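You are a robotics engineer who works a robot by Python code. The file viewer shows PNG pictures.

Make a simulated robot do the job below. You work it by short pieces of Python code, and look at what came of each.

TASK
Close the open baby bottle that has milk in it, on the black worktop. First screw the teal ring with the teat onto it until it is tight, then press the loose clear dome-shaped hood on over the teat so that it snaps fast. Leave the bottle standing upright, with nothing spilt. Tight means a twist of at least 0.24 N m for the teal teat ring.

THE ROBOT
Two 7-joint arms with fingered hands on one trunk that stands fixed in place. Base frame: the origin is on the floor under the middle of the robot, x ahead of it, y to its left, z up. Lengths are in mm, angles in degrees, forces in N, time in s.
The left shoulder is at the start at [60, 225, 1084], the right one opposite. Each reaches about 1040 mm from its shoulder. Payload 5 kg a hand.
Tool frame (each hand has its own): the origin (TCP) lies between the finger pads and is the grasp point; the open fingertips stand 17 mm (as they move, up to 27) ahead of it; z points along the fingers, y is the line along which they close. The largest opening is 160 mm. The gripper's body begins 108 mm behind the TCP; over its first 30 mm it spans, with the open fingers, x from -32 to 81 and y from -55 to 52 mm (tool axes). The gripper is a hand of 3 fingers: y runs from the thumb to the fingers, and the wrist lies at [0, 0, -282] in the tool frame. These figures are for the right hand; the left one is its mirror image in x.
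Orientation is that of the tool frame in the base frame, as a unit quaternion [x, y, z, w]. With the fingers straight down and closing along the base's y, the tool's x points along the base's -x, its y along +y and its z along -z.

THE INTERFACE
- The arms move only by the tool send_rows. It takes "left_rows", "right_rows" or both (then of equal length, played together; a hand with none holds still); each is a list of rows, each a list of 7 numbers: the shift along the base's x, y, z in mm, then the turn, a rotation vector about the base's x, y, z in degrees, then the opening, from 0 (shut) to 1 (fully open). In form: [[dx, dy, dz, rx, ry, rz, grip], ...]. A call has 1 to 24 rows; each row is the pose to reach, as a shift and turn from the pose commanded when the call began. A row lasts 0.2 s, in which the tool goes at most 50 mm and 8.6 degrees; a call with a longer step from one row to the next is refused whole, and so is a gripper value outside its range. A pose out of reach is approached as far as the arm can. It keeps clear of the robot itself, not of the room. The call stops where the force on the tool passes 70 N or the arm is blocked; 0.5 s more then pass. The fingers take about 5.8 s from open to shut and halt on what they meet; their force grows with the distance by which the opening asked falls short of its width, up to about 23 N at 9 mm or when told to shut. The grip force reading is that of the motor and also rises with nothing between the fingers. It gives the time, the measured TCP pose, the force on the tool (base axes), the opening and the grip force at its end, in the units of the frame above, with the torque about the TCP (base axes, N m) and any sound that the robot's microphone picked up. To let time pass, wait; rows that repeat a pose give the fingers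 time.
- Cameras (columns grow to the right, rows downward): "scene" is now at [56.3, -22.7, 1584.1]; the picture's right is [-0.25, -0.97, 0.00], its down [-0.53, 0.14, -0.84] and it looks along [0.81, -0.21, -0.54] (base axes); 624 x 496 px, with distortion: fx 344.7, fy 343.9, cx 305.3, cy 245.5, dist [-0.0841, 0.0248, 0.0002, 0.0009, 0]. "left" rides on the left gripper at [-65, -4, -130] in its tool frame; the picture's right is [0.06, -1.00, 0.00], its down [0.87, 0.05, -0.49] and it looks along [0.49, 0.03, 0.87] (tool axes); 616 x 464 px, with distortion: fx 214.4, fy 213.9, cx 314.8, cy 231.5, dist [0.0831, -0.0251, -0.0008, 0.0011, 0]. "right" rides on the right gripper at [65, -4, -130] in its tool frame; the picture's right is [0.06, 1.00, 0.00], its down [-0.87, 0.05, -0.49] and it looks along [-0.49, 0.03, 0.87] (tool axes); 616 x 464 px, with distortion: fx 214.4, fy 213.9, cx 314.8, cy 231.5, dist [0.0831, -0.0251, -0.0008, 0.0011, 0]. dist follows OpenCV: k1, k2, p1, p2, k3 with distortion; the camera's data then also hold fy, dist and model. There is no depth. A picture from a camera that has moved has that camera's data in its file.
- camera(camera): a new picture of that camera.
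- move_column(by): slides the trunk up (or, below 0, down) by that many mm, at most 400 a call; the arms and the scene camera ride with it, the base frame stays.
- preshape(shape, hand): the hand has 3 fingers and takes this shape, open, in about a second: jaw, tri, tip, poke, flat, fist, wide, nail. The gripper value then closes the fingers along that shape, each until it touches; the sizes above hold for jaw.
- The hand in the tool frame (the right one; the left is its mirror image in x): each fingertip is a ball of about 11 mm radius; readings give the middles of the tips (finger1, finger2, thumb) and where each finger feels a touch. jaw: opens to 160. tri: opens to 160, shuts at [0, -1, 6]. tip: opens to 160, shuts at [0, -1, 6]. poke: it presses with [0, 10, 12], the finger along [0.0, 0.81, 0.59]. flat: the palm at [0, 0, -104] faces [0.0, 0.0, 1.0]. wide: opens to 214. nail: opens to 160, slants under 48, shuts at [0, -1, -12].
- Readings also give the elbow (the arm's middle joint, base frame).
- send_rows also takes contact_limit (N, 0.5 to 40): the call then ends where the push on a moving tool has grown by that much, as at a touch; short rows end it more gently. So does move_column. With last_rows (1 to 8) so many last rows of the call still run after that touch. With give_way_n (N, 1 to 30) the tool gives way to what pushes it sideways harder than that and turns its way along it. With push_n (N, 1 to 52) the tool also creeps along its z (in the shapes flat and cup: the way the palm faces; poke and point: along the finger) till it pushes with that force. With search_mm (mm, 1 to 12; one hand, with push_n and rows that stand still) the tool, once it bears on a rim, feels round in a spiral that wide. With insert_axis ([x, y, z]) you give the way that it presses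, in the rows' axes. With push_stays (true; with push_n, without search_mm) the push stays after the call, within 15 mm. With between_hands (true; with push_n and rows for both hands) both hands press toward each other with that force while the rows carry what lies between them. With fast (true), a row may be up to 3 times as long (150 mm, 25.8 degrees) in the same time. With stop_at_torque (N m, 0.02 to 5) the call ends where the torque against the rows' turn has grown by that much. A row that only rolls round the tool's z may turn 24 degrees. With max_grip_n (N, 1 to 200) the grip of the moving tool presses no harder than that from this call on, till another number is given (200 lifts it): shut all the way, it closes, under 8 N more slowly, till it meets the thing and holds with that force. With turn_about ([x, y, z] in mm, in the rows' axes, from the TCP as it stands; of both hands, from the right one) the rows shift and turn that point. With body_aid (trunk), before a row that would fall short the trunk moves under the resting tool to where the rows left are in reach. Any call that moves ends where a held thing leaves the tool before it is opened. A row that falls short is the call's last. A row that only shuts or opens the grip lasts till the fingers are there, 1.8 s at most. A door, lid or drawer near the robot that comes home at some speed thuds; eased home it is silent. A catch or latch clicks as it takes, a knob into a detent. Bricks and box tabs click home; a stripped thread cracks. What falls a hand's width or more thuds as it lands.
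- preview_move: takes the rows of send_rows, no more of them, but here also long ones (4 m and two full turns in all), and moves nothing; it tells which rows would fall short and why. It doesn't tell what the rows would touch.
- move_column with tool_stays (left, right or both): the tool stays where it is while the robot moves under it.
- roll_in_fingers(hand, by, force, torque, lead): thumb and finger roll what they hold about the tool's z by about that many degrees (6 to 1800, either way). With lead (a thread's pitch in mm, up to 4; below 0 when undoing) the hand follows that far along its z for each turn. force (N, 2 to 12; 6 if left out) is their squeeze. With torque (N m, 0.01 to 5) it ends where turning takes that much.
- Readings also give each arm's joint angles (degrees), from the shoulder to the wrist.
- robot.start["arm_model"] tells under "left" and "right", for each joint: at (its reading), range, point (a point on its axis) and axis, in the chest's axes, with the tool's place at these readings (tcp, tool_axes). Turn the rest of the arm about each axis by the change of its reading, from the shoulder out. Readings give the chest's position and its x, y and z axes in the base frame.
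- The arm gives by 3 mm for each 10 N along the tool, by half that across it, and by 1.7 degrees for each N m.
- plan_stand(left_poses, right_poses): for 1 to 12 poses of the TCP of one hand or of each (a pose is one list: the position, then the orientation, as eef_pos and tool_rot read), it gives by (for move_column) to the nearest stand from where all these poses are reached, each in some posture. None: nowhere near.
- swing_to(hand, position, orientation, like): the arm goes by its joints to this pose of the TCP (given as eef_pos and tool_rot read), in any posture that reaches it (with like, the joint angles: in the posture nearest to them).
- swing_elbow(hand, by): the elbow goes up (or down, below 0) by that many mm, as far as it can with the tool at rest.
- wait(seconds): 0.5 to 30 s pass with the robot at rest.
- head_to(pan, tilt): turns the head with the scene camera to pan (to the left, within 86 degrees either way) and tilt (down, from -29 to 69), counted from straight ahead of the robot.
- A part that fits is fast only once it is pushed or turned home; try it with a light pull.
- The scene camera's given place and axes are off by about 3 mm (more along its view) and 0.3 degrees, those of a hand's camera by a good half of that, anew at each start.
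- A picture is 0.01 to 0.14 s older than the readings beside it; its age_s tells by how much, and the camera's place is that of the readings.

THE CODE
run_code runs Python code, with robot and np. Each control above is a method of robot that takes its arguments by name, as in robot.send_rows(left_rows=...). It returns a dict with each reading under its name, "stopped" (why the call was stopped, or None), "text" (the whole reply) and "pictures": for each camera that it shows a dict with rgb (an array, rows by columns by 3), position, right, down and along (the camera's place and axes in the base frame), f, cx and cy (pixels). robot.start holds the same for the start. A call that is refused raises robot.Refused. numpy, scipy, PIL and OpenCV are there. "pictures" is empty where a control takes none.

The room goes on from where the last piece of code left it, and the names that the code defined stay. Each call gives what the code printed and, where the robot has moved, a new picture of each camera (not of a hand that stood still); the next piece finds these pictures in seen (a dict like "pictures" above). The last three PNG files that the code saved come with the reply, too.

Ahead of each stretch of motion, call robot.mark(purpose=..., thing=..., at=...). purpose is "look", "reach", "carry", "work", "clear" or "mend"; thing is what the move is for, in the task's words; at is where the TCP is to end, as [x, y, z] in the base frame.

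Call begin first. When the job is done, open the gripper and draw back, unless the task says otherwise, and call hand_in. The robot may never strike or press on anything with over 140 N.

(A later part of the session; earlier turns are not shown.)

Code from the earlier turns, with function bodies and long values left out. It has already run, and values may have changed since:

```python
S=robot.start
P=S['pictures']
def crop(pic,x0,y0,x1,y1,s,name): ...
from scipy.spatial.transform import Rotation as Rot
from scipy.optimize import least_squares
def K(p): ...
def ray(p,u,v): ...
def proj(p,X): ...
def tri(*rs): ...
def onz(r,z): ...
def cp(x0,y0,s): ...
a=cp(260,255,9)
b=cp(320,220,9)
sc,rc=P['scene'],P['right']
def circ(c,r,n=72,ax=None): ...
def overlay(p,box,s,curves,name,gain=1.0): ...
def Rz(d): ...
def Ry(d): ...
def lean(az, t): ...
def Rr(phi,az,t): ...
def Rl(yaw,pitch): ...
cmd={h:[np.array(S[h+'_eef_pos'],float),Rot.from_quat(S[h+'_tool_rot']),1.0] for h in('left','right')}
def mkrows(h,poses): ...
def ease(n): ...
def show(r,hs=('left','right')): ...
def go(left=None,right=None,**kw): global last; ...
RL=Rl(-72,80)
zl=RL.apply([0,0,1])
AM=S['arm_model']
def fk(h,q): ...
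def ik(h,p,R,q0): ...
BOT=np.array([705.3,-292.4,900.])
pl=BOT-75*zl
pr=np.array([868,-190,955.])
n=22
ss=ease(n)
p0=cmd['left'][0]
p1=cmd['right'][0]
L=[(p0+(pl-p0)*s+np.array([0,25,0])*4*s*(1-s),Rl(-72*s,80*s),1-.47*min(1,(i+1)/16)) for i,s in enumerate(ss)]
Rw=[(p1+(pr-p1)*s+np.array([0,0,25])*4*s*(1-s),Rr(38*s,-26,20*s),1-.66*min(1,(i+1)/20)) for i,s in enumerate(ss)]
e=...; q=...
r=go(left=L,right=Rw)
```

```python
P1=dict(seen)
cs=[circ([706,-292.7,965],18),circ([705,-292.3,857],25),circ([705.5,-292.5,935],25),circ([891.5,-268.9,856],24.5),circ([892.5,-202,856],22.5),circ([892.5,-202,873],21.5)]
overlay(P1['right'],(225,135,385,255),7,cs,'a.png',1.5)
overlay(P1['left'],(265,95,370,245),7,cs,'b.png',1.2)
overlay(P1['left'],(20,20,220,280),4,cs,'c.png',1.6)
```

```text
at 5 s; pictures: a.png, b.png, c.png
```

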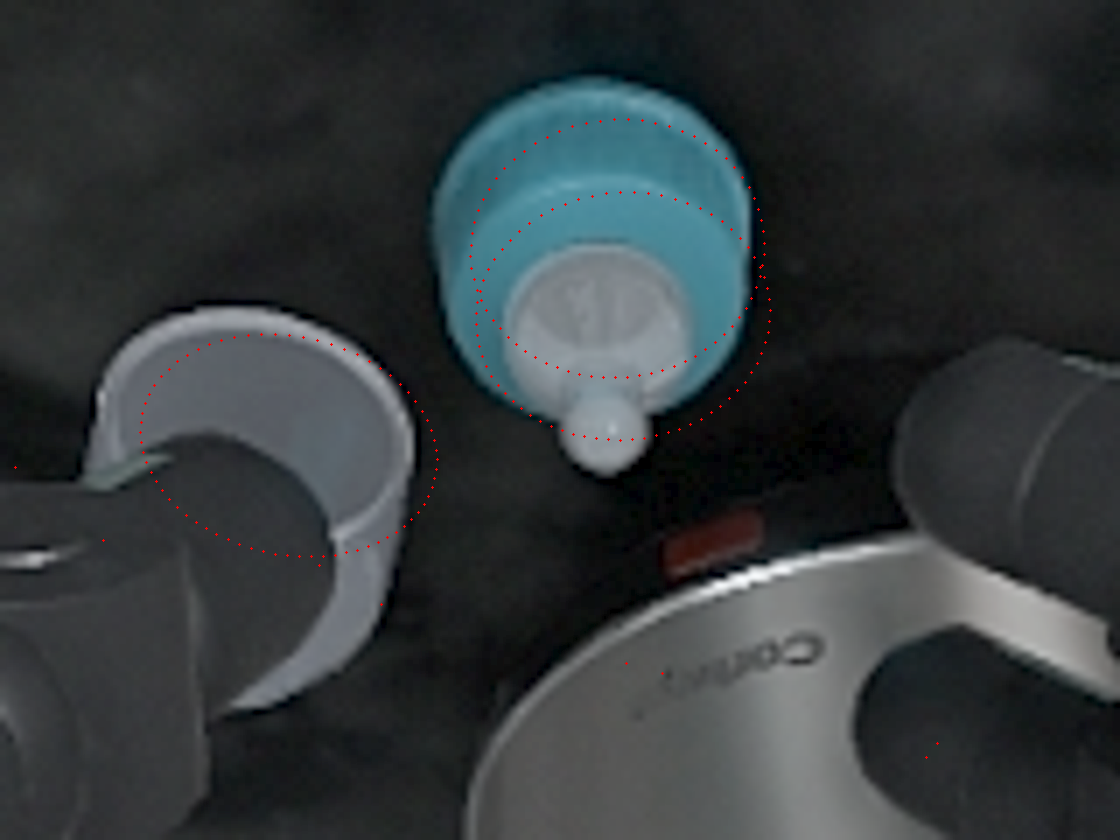

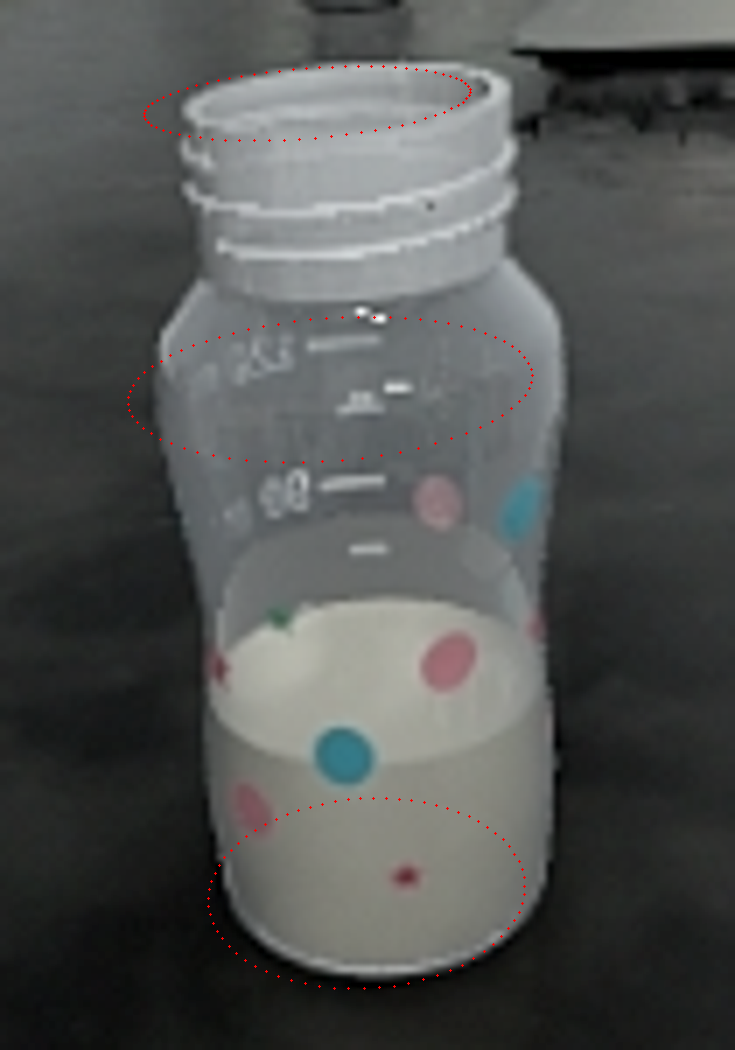

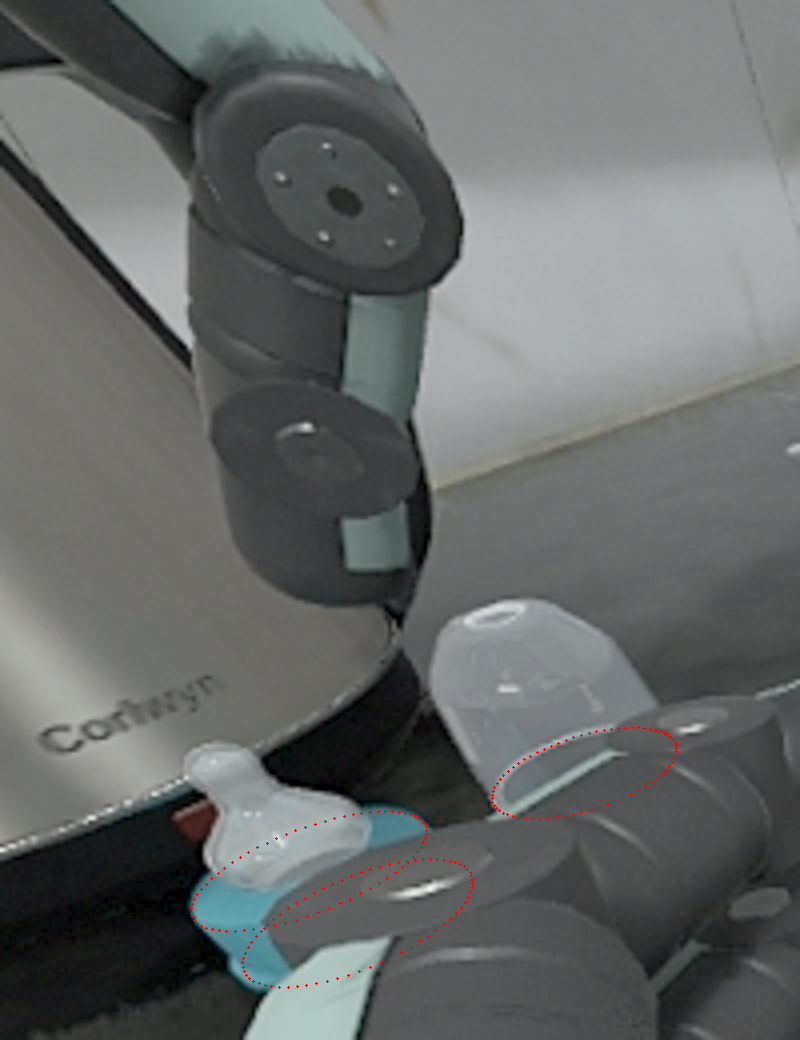

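```python
r1=cp(225,135,7);l1=cp(265,95,7);l1c=cp(20,20,4)
views={'s0':('scene',sc),'r0':('right',rc),'r1':('right',P1['right']),'l1':('left',P1['left'])}
def corr(p,e):
    B=np.stack([p['right'],p['down'],p['along']],1);B2=B@Rot.from_rotvec(e[3:],degrees=True).as_matrix()
    q=dict(p);q['position']=np.array(p['position'])+B@e[:3];q['right'],q['down'],q['along']=B2.T;return q
par=dict(bx=702,by=-292,rx=887,ry=-202,hx=887,hy=-268,zt=857,zm=965,rm=18,ztip=902,zh=906,rr=23.5,rh=25,zr=875,rt=13,lx=940,ly=-215,lz=872,d1x=680,d1y=-285,d1z=915,d2x=700,d2y=-270,d2z=900)
pts=[('s0',a(303,232),('rx','ry','ztip')),('r0',b(560,793),('rx','ry','ztip')),('r1',r1(605,430),('rx','ry','ztip')),('l1',l1c(217,769),('rx','ry','ztip')),
('s0',a(486,187),('hx','hy','zh')),('r0',b(340,787),('hx','hy','zh')),('l1',l1c(494,614),('hx','hy','zh')),
('s0',a(308,203),('lx','ly','lz')),('r0',b(462,825),('lx','ly','lz')),('r1',r1(713,545),('lx','ly','lz')),
('s0',a(736,390),('bx','by','zm')),('r0',b(409,418),('bx','by','zm')),
('s0',a(485,297),('hx','hy','zt')),('r0',b(315,661),('hx','hy','zt')),
('s0',a(723,550),('d1x','d1y','d1z')),('r0',b(303,198),('d1x','d1y','d1z')),('l1',l1(522,508),('d1x','d1y','d1z')),
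('s0',a(652,583),('d2x','d2y','d2z')),('r0',b(430,237),('d2x','d2y','d2z')),('l1',l1(344,755),('d2x','d2y','d2z'))]
cir=[('l1',[l1(*q) for q in[(183,112),(511,86),(350,64),(260,76),(440,64)]],('bx','by','zm','rm')),
('r1',[r1(*q) for q in[(433,220),(460,145),(520,96),(595,78),(680,100),(735,155),(753,215)]],('rx','ry','zt','rr')),
('r1',[r1(*q) for q in[(97,400),(130,340),(225,305),(320,325),(390,380),(417,450),(370,528)]],('hx','hy','zt','rh'))]
def bundle():
    global E,V
    ks=list(par);cams=['scene','right','left']
    sg=np.r_[[3,3,5,.3,.3,.3],[1.7,1.7,2.5,.17,.17,.17],[1.7,1.7,2.5,.17,.17,.17]]
    def f(x):
        v=dict(zip(ks,x[18:]));e={c_:x[6*i:6*i+6] for i,c_ in enumerate(cams)}
        W={k:corr(p,e[c_]) for k,(c_,p) in views.items()};res=list(x[:18]/sg)
        for w,uv,n in pts: res+=list((proj(W[w],[v[k] for k in n])[0]-uv)/.45)
        for w,uvs,n in cir:
            C=proj(W[w],circ([v[k] for k in n[:3]],v[n[3]],181))
            for uv in uvs:
                i=np.argmin(np.linalg.norm((C[:-1]+C[1:])/2-uv,axis=1));d=C[i+1]-C[i];o=uv-C[i]
                res.append((d[0]*o[1]-d[1]*o[0])/np.linalg.norm(d)/.5)
        return np.array(res)
    s=least_squares(f,np.r_[np.zeros(18),[par[k] for k in ks]],diff_step=None)
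    sd=np.sqrt(np.diag(np.linalg.pinv(s.jac.T@s.jac)))
    V=dict(zip(ks,s.x[18:]));E={c_:s.x[6*i:6*i+6] for i,c_ in enumerate(cams)}
    print({k:(round(float(V[k]),1),round(float(d),1)) for k,d in zip(ks,sd[18:])});print(E,np.sqrt(np.mean(s.fun**2)))
bundle()
cs=[circ([V['bx'],V['by'],V['zm']],V['rm']),circ([V['bx'],V['by'],V['zt']],22),circ([V['bx'],V['by'],V['zm']-17],17.5),circ([V['bx'],V['by'],905],22.5),circ([V['hx'],V['hy'],V['zt']],V['rh']),circ([V['rx'],V['ry'],V['zt']],V['rr']),circ([V['rx'],V['ry'],V['zt']+16],21.5)]
overlay(corr(P1['right'],E['right']),(225,135,385,255),7,cs,'a.png',1.5)
overlay(corr(P1['left'],E['left']),(265,95,370,245),7,cs,'b.png',1.2)
overlay(corr(P1['left'],E['left']),(55,160,195,280),7,cs,'c.png',1.6)
```

```text
code10:33: RuntimeWarning: invalid value encountered in sqrt
  sd=np.sqrt(np.diag(np.linalg.pinv(s.jac.T@s.jac)))
{'bx': (703.0, 1.1), 'by': (-294.0, 1.5), 'rx': (889.9, 1.4), 'ry': (-201.9, 1.4), 'hx': (889.1, 1.3), 'hy': (-269.4, 1.4), 'zt': (856.5, 2.0), 'zm': (964.2, 1.6), 'rm': (17.9, 0.3), 'ztip': (901.9, 1.8), 'zh': (906.6, 1.8), 'rr': (23.8, 0.4), 'rh': (25.9, 0.3), 'zr': (-5043.8, 0.0), 'rt': (-39754.3, nan), 'lx': (942.7, 2.1), 'ly': (-215.1, 1.6), 'lz': (871.3, 2.6), 'd1x': (684.8, 1.2), 'd1y': (-304.9, 1.5), 'd1z': (913.8, 1.7), 'd2x': (701.0, 1.2), 'd2y': (-272.9, 1.6), 'd2z': (893.6, 1.7)}
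{'scene': array([  5.48,  -0.09, -17.28,   0.02,  -0.18,  -0.68]), 'right': array([2.  , 1.52, 3.95, 0.12, 0.04, 0.06]), 'left': array([-1.28, -0.19,  2.51,  0.03,  0.04,  0.13])} 1.7996423472074277
at 5 s; pictures: a.png, b.png, c.png
```

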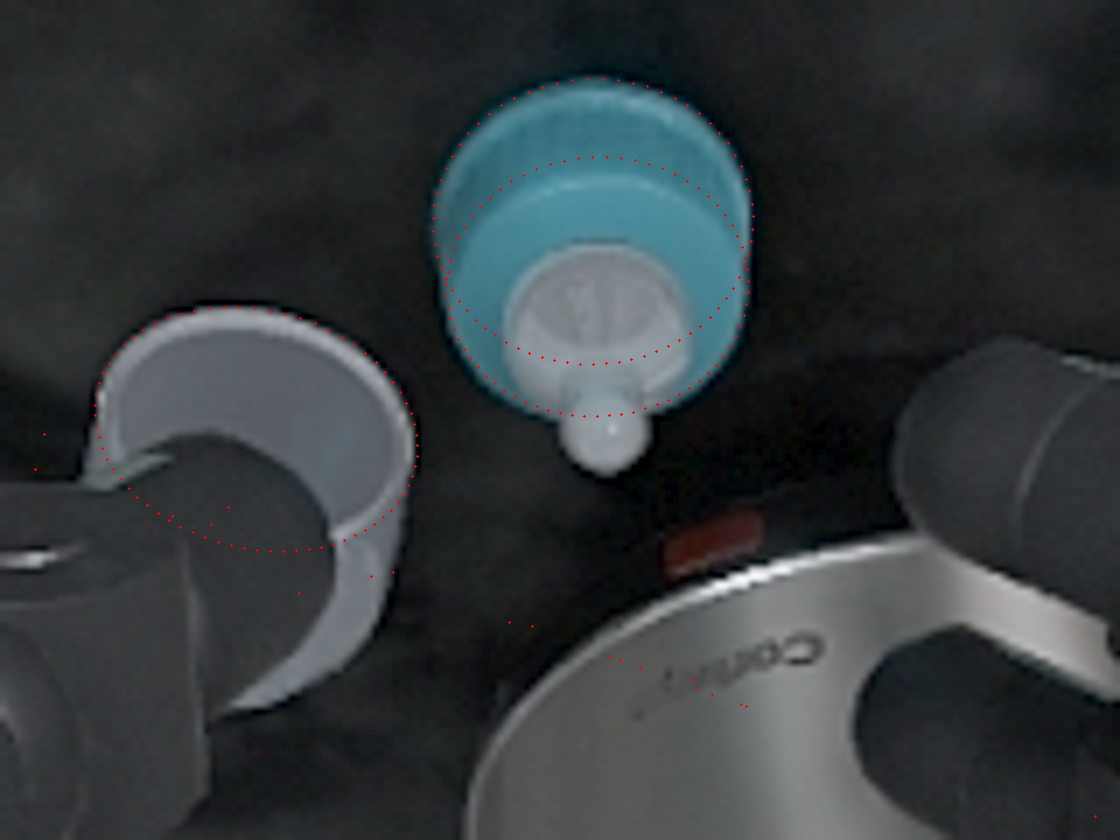

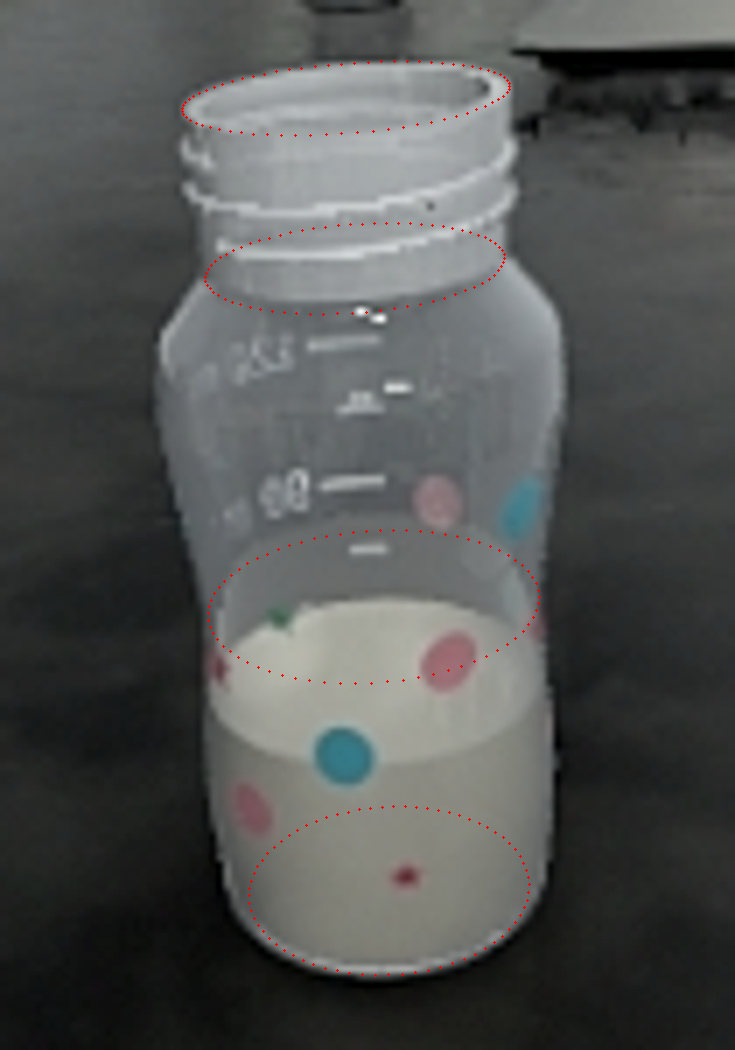

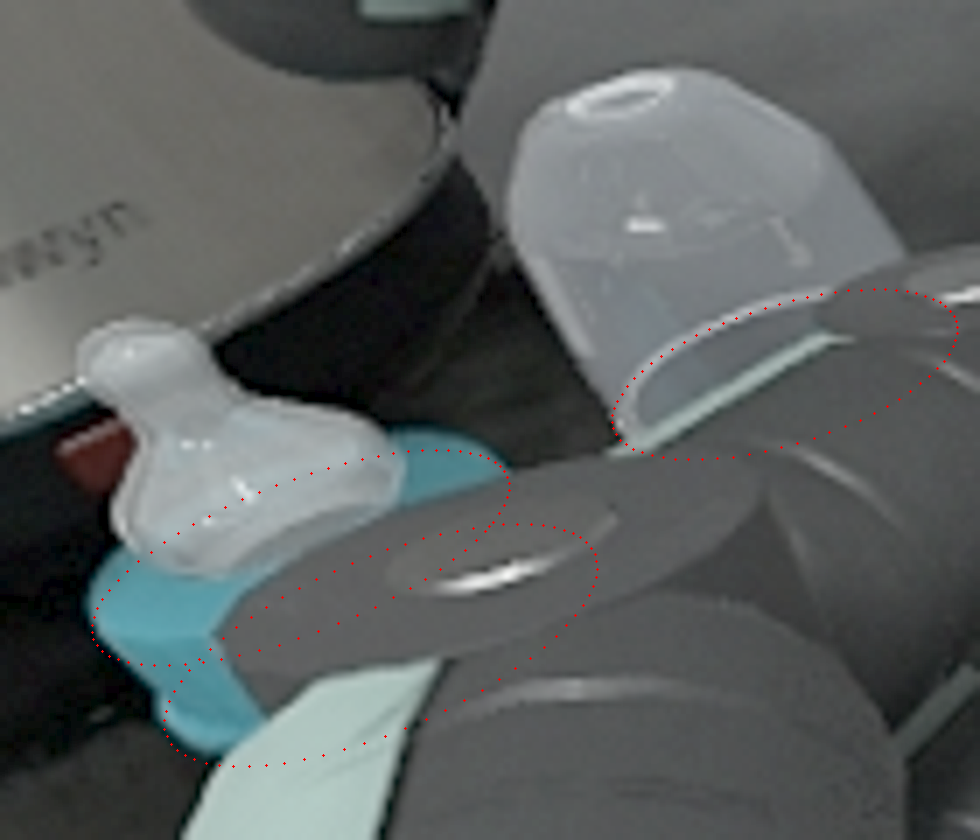

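```python
def camtool(r,h,p):
    R=Rot.from_quat(r[h+'_tool_rot']).inv();return R.apply(p['position']-np.array(r[h+'_eef_pos'])),R.apply(p['along'])
for h in('left','right'): print(h,camtool(S,h,P[h]),camtool(r,h,P1[h]))
def resid():
    for w,uv,n in pts:
        c_,p=views[w];print(w,n[2],proj(corr(p,E[c_]),[V[k] for k in n])[0]-uv)
resid()
for k in('zr','rt'): par.pop(k)
pts=[p for p in pts if p[2][0]!='d2x']
for k in('d2x','d2y','d2z'): par.pop(k)
bundle();resid()
```

```text
left (array([ -64.6,   -2.4, -129.1]), array([0.49, 0.03, 0.87])) (array([ -64.34,   -3.68, -129.56]), array([0.49, 0.03, 0.87]))
right (array([  64.7,   -6.2, -131.2]), array([-0.49,  0.03,  0.87])) (array([  64.82,   -3.74, -131.77]), array([-0.49,  0.03,  0.87]))
s0 ztip [-0.76 -0.6 ]
r0 ztip [-0.06 -0.59]
r1 ztip [0.27 0.03]
l1 ztip [ 0.15 -0.14]
s0 zh [-0.64  0.39]
r0 zh [-0.18 -0.15]
l1 zh [ 0.   -0.17]
s0 lz [-0.74 -0.33]
r0 lz [-0.22 -0.15]
r1 lz [-0.18 -0.01]
s0 zm [-1.36  0.62]
r0 zm [-0.97 -1.19]
s0 zt [-0.84  0.08]
r0 zt [-0.5  -0.03]
s0 d1z [4.76 0.15]
r0 d1z [2.66 2.25]
l1 d1z [0.   0.81]
s0 d2z [-0.53 -0.38]
r0 d2z [-0.29 -0.18]
l1 d2z [0.1  0.01]
{'bx': (703.2, 1.1), 'by': (-294.2, 1.5), 'rx': (890.0, 1.4), 'ry': (-202.0, 1.4), 'hx': (889.2, 1.3), 'hy': (-269.5, 1.5), 'zt': (856.5, 2.0), 'zm': (964.2, 1.6), 'rm': (17.9, 0.3), 'ztip': (901.9, 1.8), 'zh': (906.6, 1.8), 'rr': (23.8, 0.4), 'rh': (25.9, 0.3), 'lx': (942.7, 2.1), 'ly': (-215.1, 1.6), 'lz': (871.4, 2.6), 'd1x': (685.0, 1.2), 'd1y': (-305.1, 1.6), 'd1z': (913.7, 1.7)}
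{'scene': array([  5.77,   0.08, -18.78,   0.04,  -0.18,  -0.74]), 'right': array([1.94, 1.63, 3.99, 0.12, 0.05, 0.07]), 'left': array([-1.46, -0.25,  2.72,  0.03,  0.04,  0.15])} 1.8611300802956603
s0 ztip [-0.8  -0.67]
r0 ztip [-0.08 -0.62]
r1 ztip [0.28 0.03]
l1 ztip [ 0.15 -0.14]
s0 zh [-0.7   0.35]
r0 zh [-0.2  -0.18]
l1 zh [ 0.02 -0.19]
s0 lz [-0.77 -0.39]
r0 lz [-0.23 -0.17]
r1 lz [-0.18 -0.02]
s0 zm [-1.51  0.54]
r0 zm [-1.04 -1.21]
s0 zt [-0.91  0.02]
r0 zt [-0.52 -0.06]
s0 d1z [4.6  0.05]
r0 d1z [2.57 2.23]
l1 d1z [0.04 0.82]
at 5 s; pictures: none, as the robot has not moved
```

```python
pts=[p for p in pts if p[2][0]!='d1x']+[('s0',a(652,583),('d1x','d1y','d1z')),('r0',b(430,237),('d1x','d1y','d1z')),('l1',l1(344,755),('d1x','d1y','d1z'))]
bundle();resid()
# right thumb joint caps seen by both hand cameras
Wr=corr(P1['right'],E['right']);Wl=corr(P1['left'],E['left'])
Rm=Rot.from_quat(r['right_tool_rot']);pm=np.array(r['right_eef_pos'])
for u,v in [((142,239),l1c(344,201)),((229,211.5),l1c(320,451))]:
    X,e=tri(ray(Wr,*u),ray(Wl,*v));print(Rm.inv().apply(X-pm),e)
cs=[circ([V['bx'],V['by'],V['zm']],V['rm']),circ([V['bx'],V['by'],V['zt']],24),circ([V['bx'],V['by'],V['zm']-16],17.5),circ([V['bx'],V['by'],905],22.5),circ([V['hx'],V['hy'],V['zt']],V['rh']),circ([V['hx'],V['hy'],V['zt']+32],23),circ([V['rx'],V['ry'],V['zt']],V['rr']),circ([V['rx'],V['ry'],V['zt']+17],21)]
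overlay(Wr,(225,135,385,255),7,cs,'a.png',1.5)
overlay(Wl,(265,95,370,245),7,cs,'b.png',1.2)
overlay(Wl,(55,160,195,280),7,cs,'c.png',1.6)
```

```text
{'bx': (701.7, 1.1), 'by': (-291.7, 1.5), 'rx': (887.3, 1.4), 'ry': (-200.2, 1.4), 'hx': (886.7, 1.3), 'hy': (-267.4, 1.5), 'zt': (857.6, 2.0), 'zm': (965.5, 1.6), 'rm': (17.7, 0.3), 'ztip': (903.0, 1.8), 'zh': (907.6, 1.8), 'rr': (23.7, 0.4), 'rh': (25.8, 0.3), 'lx': (940.4, 2.1), 'ly': (-213.3, 1.6), 'lz': (871.9, 2.6), 'd1x': (699.6, 1.2), 'd1y': (-270.7, 1.6), 'd1z': (895.3, 1.7)}
{'scene': array([ 1.33,  0.64, -3.21, -0.05, -0.07, -0.1 ]), 'right': array([ 1.85,  0.09,  1.86,  0.14,  0.12, -0.1 ]), 'left': array([-0.68, -0.33,  1.06,  0.04,  0.06, -0.03])} 0.5201976684326824
s0 ztip [-0.29 -0.4 ]
r0 ztip [ 0.16 -0.43]
r1 ztip [0.22 0.14]
l1 ztip [ 0.11 -0.  ]
s0 zh [-0.02  0.28]
r0 zh [0.16 0.02]
l1 zh [ 0.01 -0.06]
s0 lz [-0.37 -0.14]
r0 lz [-0.1  -0.07]
r1 lz [-0.09  0.  ]
s0 zm [-0.08  0.42]
r0 zm [-0.16 -0.51]
s0 zt [-0.12  0.13]
r0 zt [-0.18  0.14]
s0 d1z [ 0.85 -0.27]
r0 d1z [0.42 0.52]
l1 d1z [0.09 0.25]
[ 13.76 -67.12 -53.37] [np.float64(0.8608057685022723), np.float64(0.860805768502162)]
[ 10.05 -47.64 -16.06] [np.float64(0.1576963588719906), np.float64(0.15769635887205946)]
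at 5 s; pictures: a.png, b.png, c.png
```

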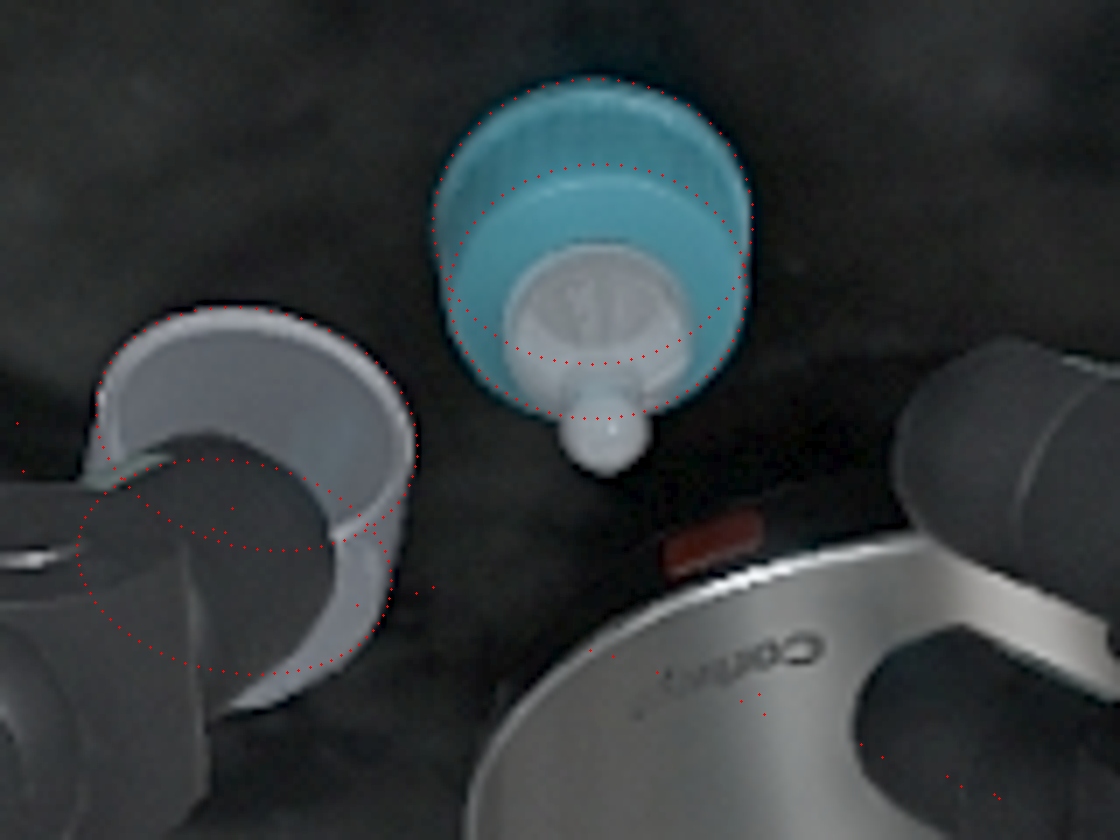

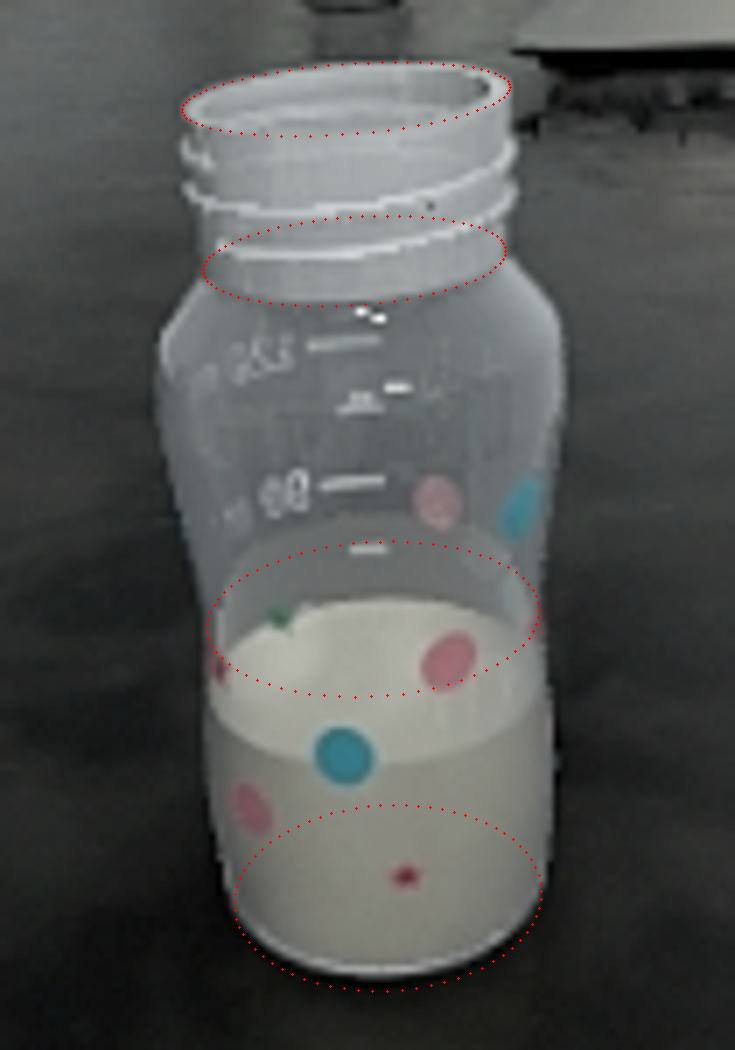

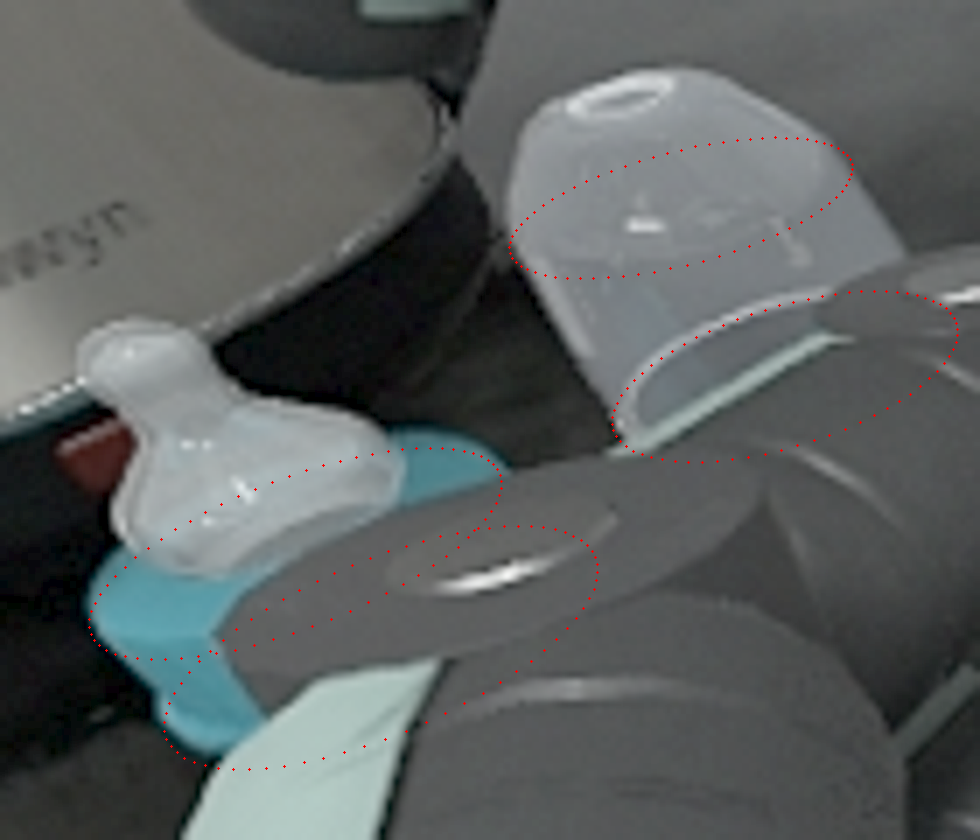

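```python
from scipy.spatial.transform import Slerp
def line(h,p,R,g,n,fr=None):
    p0,R0,g0=fr or cmd[h];sl=Slerp([0,1],Rot.concatenate([R0,R]))
    return [(p0+(np.array(p)-p0)*s,sl(s),g) for s in ease(n)]
RR=Rr(38,-23,18.5)
tips=RR.apply([[15,30,6],[-15,30,6],[0,-31,5.4]]);print(tips)
off=RR.apply([0,1.2,5.5])
pr=np.array([V['rx']-off[0],V['ry']-off[1],857+11.5-tips[:,2].min()]);print(pr)
BOT=np.array([V['bx'],V['by'],902.]);pl=BOT-RL.apply([0,-0.7,4]);print(pl)
print(robot.preview_move(right_rows=mkrows('right',[(pr,RR,.34),(pr-[0,0,4],RR,.34)]))['text'])
r=go(left=line('left',pl,RL,.42,9),right=line('right',pr+[0,0,5],RR,.34,9))
```

```text
[[  8.72  32.    -7.82]
 [ 30.98  14.11   1.37]
 [-17.13 -25.26  -7.67]]
[ 884.98 -200.44  876.32]
[ 701.15 -287.71  902.69]
every row is in reach
right fingertips at the last pose, as now bent (base frame): [[897.0, -164.0, 865.0], [920.0, -181.0, 874.0], [862.0, -233.0, 864.0]]
t 7.0 stopped None chest [0.1, -0.4, 1082.6]
left {'eef_pos': [700.6, -287.2, 902.7], 'tool_rot': [0.451, 0.619, -0.377, 0.521], 'force': [0.0, -0.5, 0.2], 'torque': [0.0, -0.03, 0.0], 'opening': 66.9, 'gripper_force': 0.1, 'shape': 'jaw', 'fingertips': [[-15.7, 43.7, 5.9], [15.3, 43.8, 5.0], [-0.5, -45.2, 4.9]], 'joint angles': [-24.2, 72.0, -8.5, 81.8, -47.0, -61.6, 130.8], 'elbow': [424.1, 110.6, 1219.5]}
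right {'eef_pos': [885.0, -200.6, 883.3], 'tool_rot': [0.324, 0.932, -0.013, 0.163], 'force': [-0.8, 0.3, 4.1], 'torque': [-0.11, 0.12, -0.06], 'opening': 53.8, 'gripper_force': 0.0, 'shape': 'jaw', 'fingertips': [[14.9, 37.7, 6.1], [-15.2, 36.8, 6.0], [-0.1, -38.6, 5.4]], 'touch': [None, None, [7.3, -42.6, 17.6]], 'joint angles': [-5.2, 71.6, 3.6, 32.6, -56.9, 75.6, -57.5], 'elbow': [453.5, -218.3, 1181.3]}
{"left joints allow a turn about the tool's z of": [360.0, -60.0], "right joints allow a turn about the tool's z of": [240.0, -110.0]}
at 7 s; pictures: scene, right, left
```

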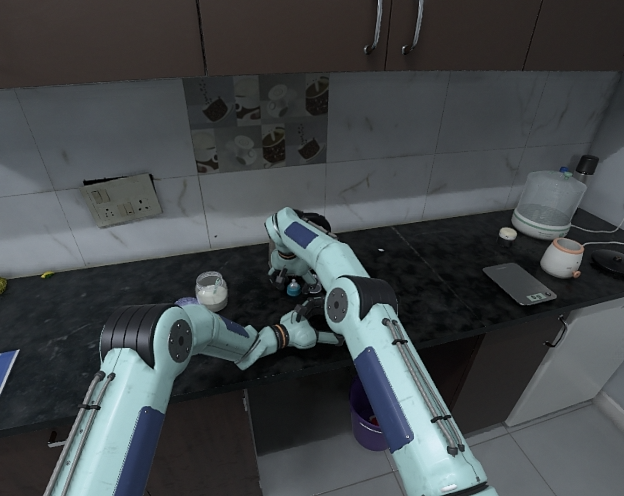

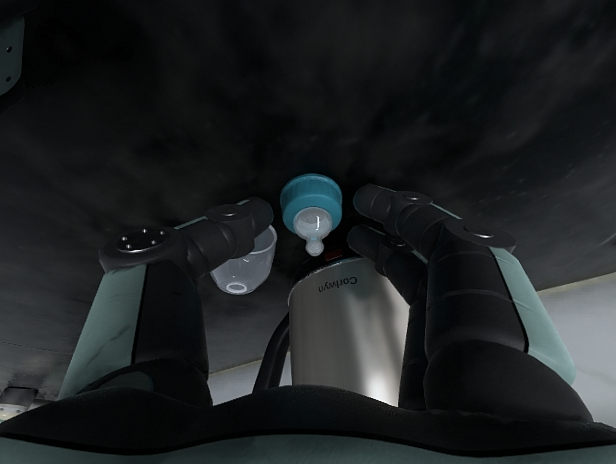

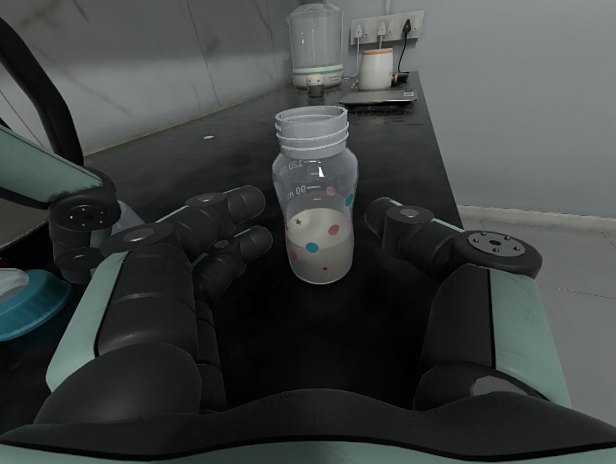

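```python
P2=dict(seen)
Rm=Rot.from_quat(r['right_tool_rot']);pm=np.array(r['right_eef_pos']);print(pm+Rm.apply(r['right_touch'][2]),pm+Rm.apply(r['right_fingertips']))
for h in('left','right'): print(camtool(r,h,P2[h]))
Wr=corr(P2['right'],E['right']);Wl=corr(P2['left'],E['left'])
def tipsW(r,h): return np.array(r[h+'_eef_pos'])+Rot.from_quat(r[h+'_tool_rot']).apply(r[h+'_fingertips'])
def ball(p,c_,rad=11):
    d=c_-p['position'];d/=np.linalg.norm(d);u=np.cross(d,[0,0,1.]);u/=np.linalg.norm(u);v=np.cross(d,u);t=np.linspace(0,2*np.pi,40)
    return c_+rad*(np.outer(np.cos(t),u)+np.outer(np.sin(t),v))
overlay(Wr,(200,160,420,305),5,cs[4:]+[ball(Wr,c_) for c_ in tipsW(r,'right')],'a.png',1.9)
overlay(Wl,(200,95,420,295),5,cs[:4]+[ball(Wl,c_) for c_ in tipsW(r,'left')],'b.png',1.4)
overlay(Wl,(0,180,160,350),5,cs[4:],'c.png',1.9)
```

```text
[ 858.92 -232.15  860.9 ] [[ 898.74 -162.68  875.94]
 [ 920.35 -181.43  885.36]
 [ 863.2  -231.85  875.08]]
(array([ -64.45,   -2.98, -130.25]), array([0.49, 0.03, 0.87]))
(array([  64.31,   -4.65, -132.65]), array([-0.49,  0.03,  0.87]))
at 7 s; pictures: a.png, b.png, c.png
```

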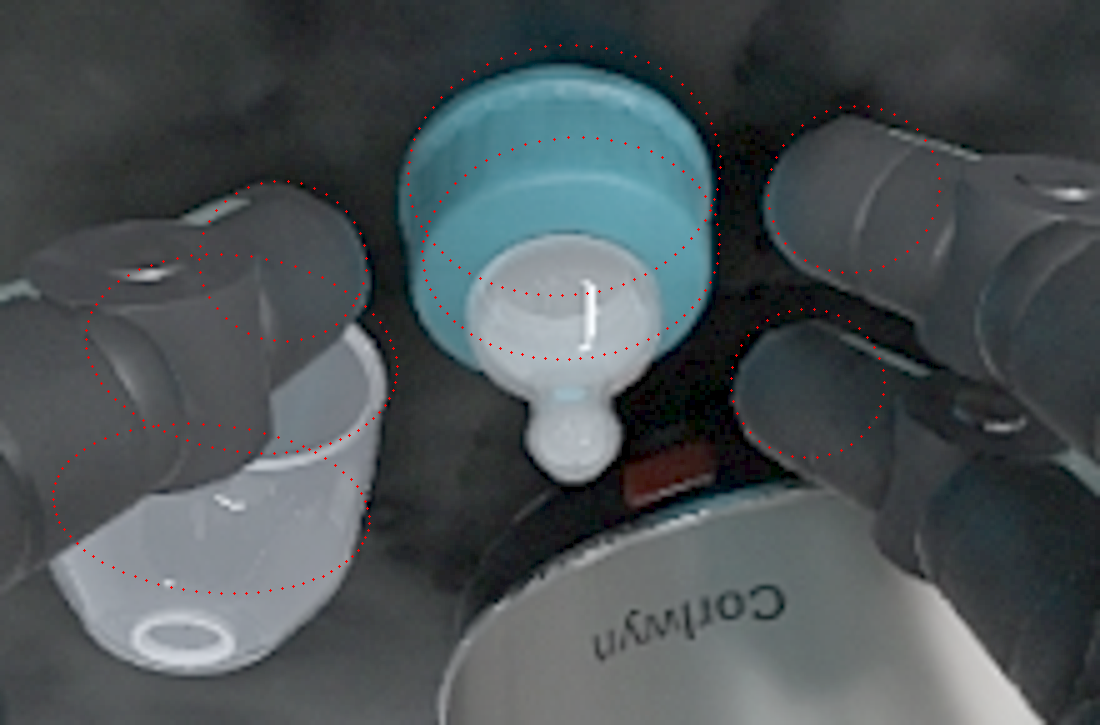

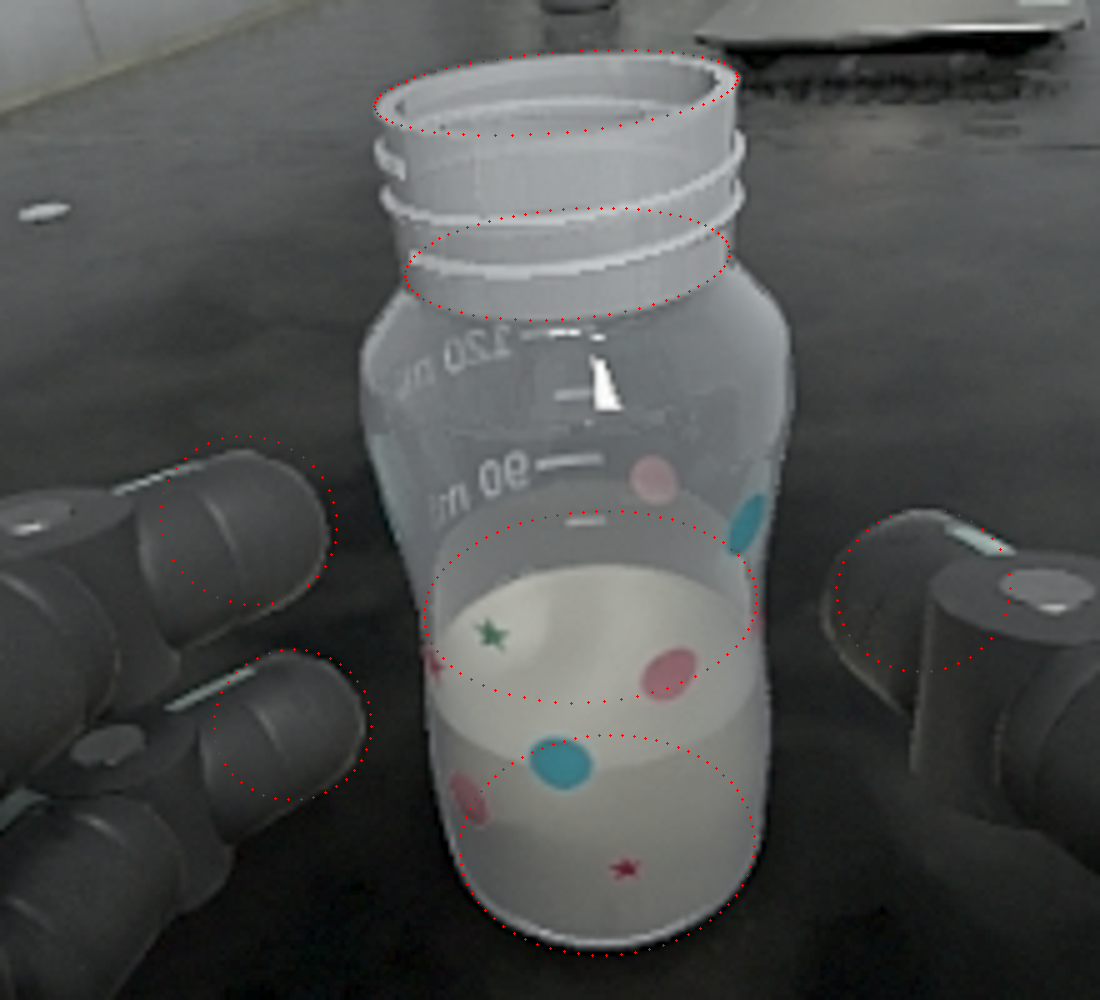

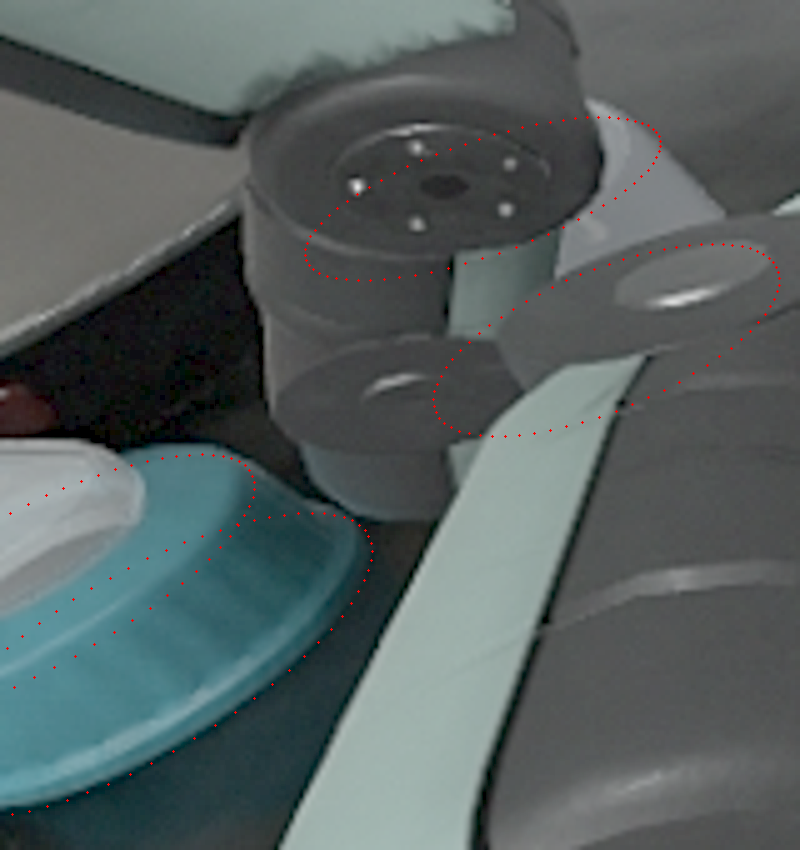

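```python
r2=cp(200,160,5);l2=cp(200,95,5);l2c=cp(0,180,5);l1d=cp(55,160,7)
views['r2']=('right',P2['right']);views['l2']=('left',P2['left'])
pts+=[('r2',r2(574,435),('rx','ry','ztip')),('r2',r2(183,636),('hx','hy','zh')),('r2',r2(669,474),('lx','ly','lz')),('l2',l2(561,763),('d1x','d1y','d1z'))]
par.update(zr=878,rt=20,rte=13)
cir+=[('r2',[r2(*q) for q in[(400,200),(430,130),(490,83),(565,65),(640,82),(690,125),(712,180)]],('rx','ry','zt','rr')),
('r2',[r2(*q) for q in[(500,189),(570,177),(640,190),(690,226),(445,225)]],('rx','ry','zr','rt')),
('r1',[r1(*q) for q in[(530,197),(595,182),(660,194)]],('rx','ry','zr','rt')),
('l2',[l2c(*q) for q in[(20,665),(100,618),(180,560),(235,500)]],('rx','ry','zr','rt')),
('l2',[l2(*q) for q in[(377,106),(738,78),(560,55),(450,73),(660,54)]],('bx','by','zm','rm'))]
bundle();resid()
Wr=corr(P2['right'],E['right']);Wl=corr(P2['left'],E['left'])
cs=[circ([V['hx'],V['hy'],V['zt']],V['rh']),circ([V['rx'],V['ry'],V['zt']],V['rr']),circ([V['rx'],V['ry'],V['zr']],V['rt'])]
overlay(Wr,(200,160,420,305),5,cs+[ball(Wr,c_) for c_ in tipsW(r,'right')],'a.png',1.9)
overlay(Wl,(0,180,160,350),5,cs+[ball(Wl,c_) for c_ in tipsW(r,'right')[2:]],'c.png',1.9)
```

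```text
{'bx': (704.1, 1.1), 'by': (-292.6, 1.5), 'rx': (888.9, 1.3), 'ry': (-201.8, 1.3), 'hx': (888.4, 1.2), 'hy': (-267.6, 1.4), 'zt': (859.3, 1.7), 'zm': (965.0, 1.4), 'rm': (17.7, 0.2), 'ztip': (903.2, 1.5), 'zh': (907.6, 1.5), 'rr': (22.8, 0.2), 'rh': (25.3, 0.3), 'lx': (939.0, 1.8), 'ly': (-213.9, 1.5), 'lz': (875.0, 2.0), 'd1x': (702.3, 1.1), 'd1y': (-271.4, 1.4), 'd1z': (894.4, 1.6), 'zr': (876.8, 1.6), 'rt': (19.0, 0.4), 'rte': (-33727.2, 0.0)}
{'scene': array([ 1.21,  0.56, -1.85,  0.02, -0.04, -0.07]), 'right': array([ 3.1 , -2.27,  7.94, -0.55, -0.15, -0.62]), 'left': array([-2.9 , -2.05,  2.94, -0.22,  0.03,  0.11])} 1.1940267487634686
s0 ztip [ 0.   -0.34]
r0 ztip [-0.19 -0.55]
r1 ztip [-0.49  1.1 ]
l1 ztip [ 1.25 -0.12]
s0 zh [-0.19  0.43]
r0 zh [ 0.15 -0.35]
l1 zh [-0.46  0.28]
s0 lz [-0.21 -0.18]
r0 lz [ 0.22 -0.33]
r1 lz [-0.58  0.53]
s0 zm [-0.09  0.43]
r0 zm [-0.14 -0.3 ]
s0 zt [-0.28 -0.12]
r0 zt [0.05 0.03]
s0 d1z [ 0.74 -0.24]
r0 d1z [0.8  0.38]
l1 d1z [-0.01  0.97]
r2 ztip [0.38 0.24]
r2 zh [0.19 0.19]
r2 lz [ 0.37 -0.32]
l2 d1z [ 0.06 -0.59]
at 7 s; pictures: a.png, c.png
```

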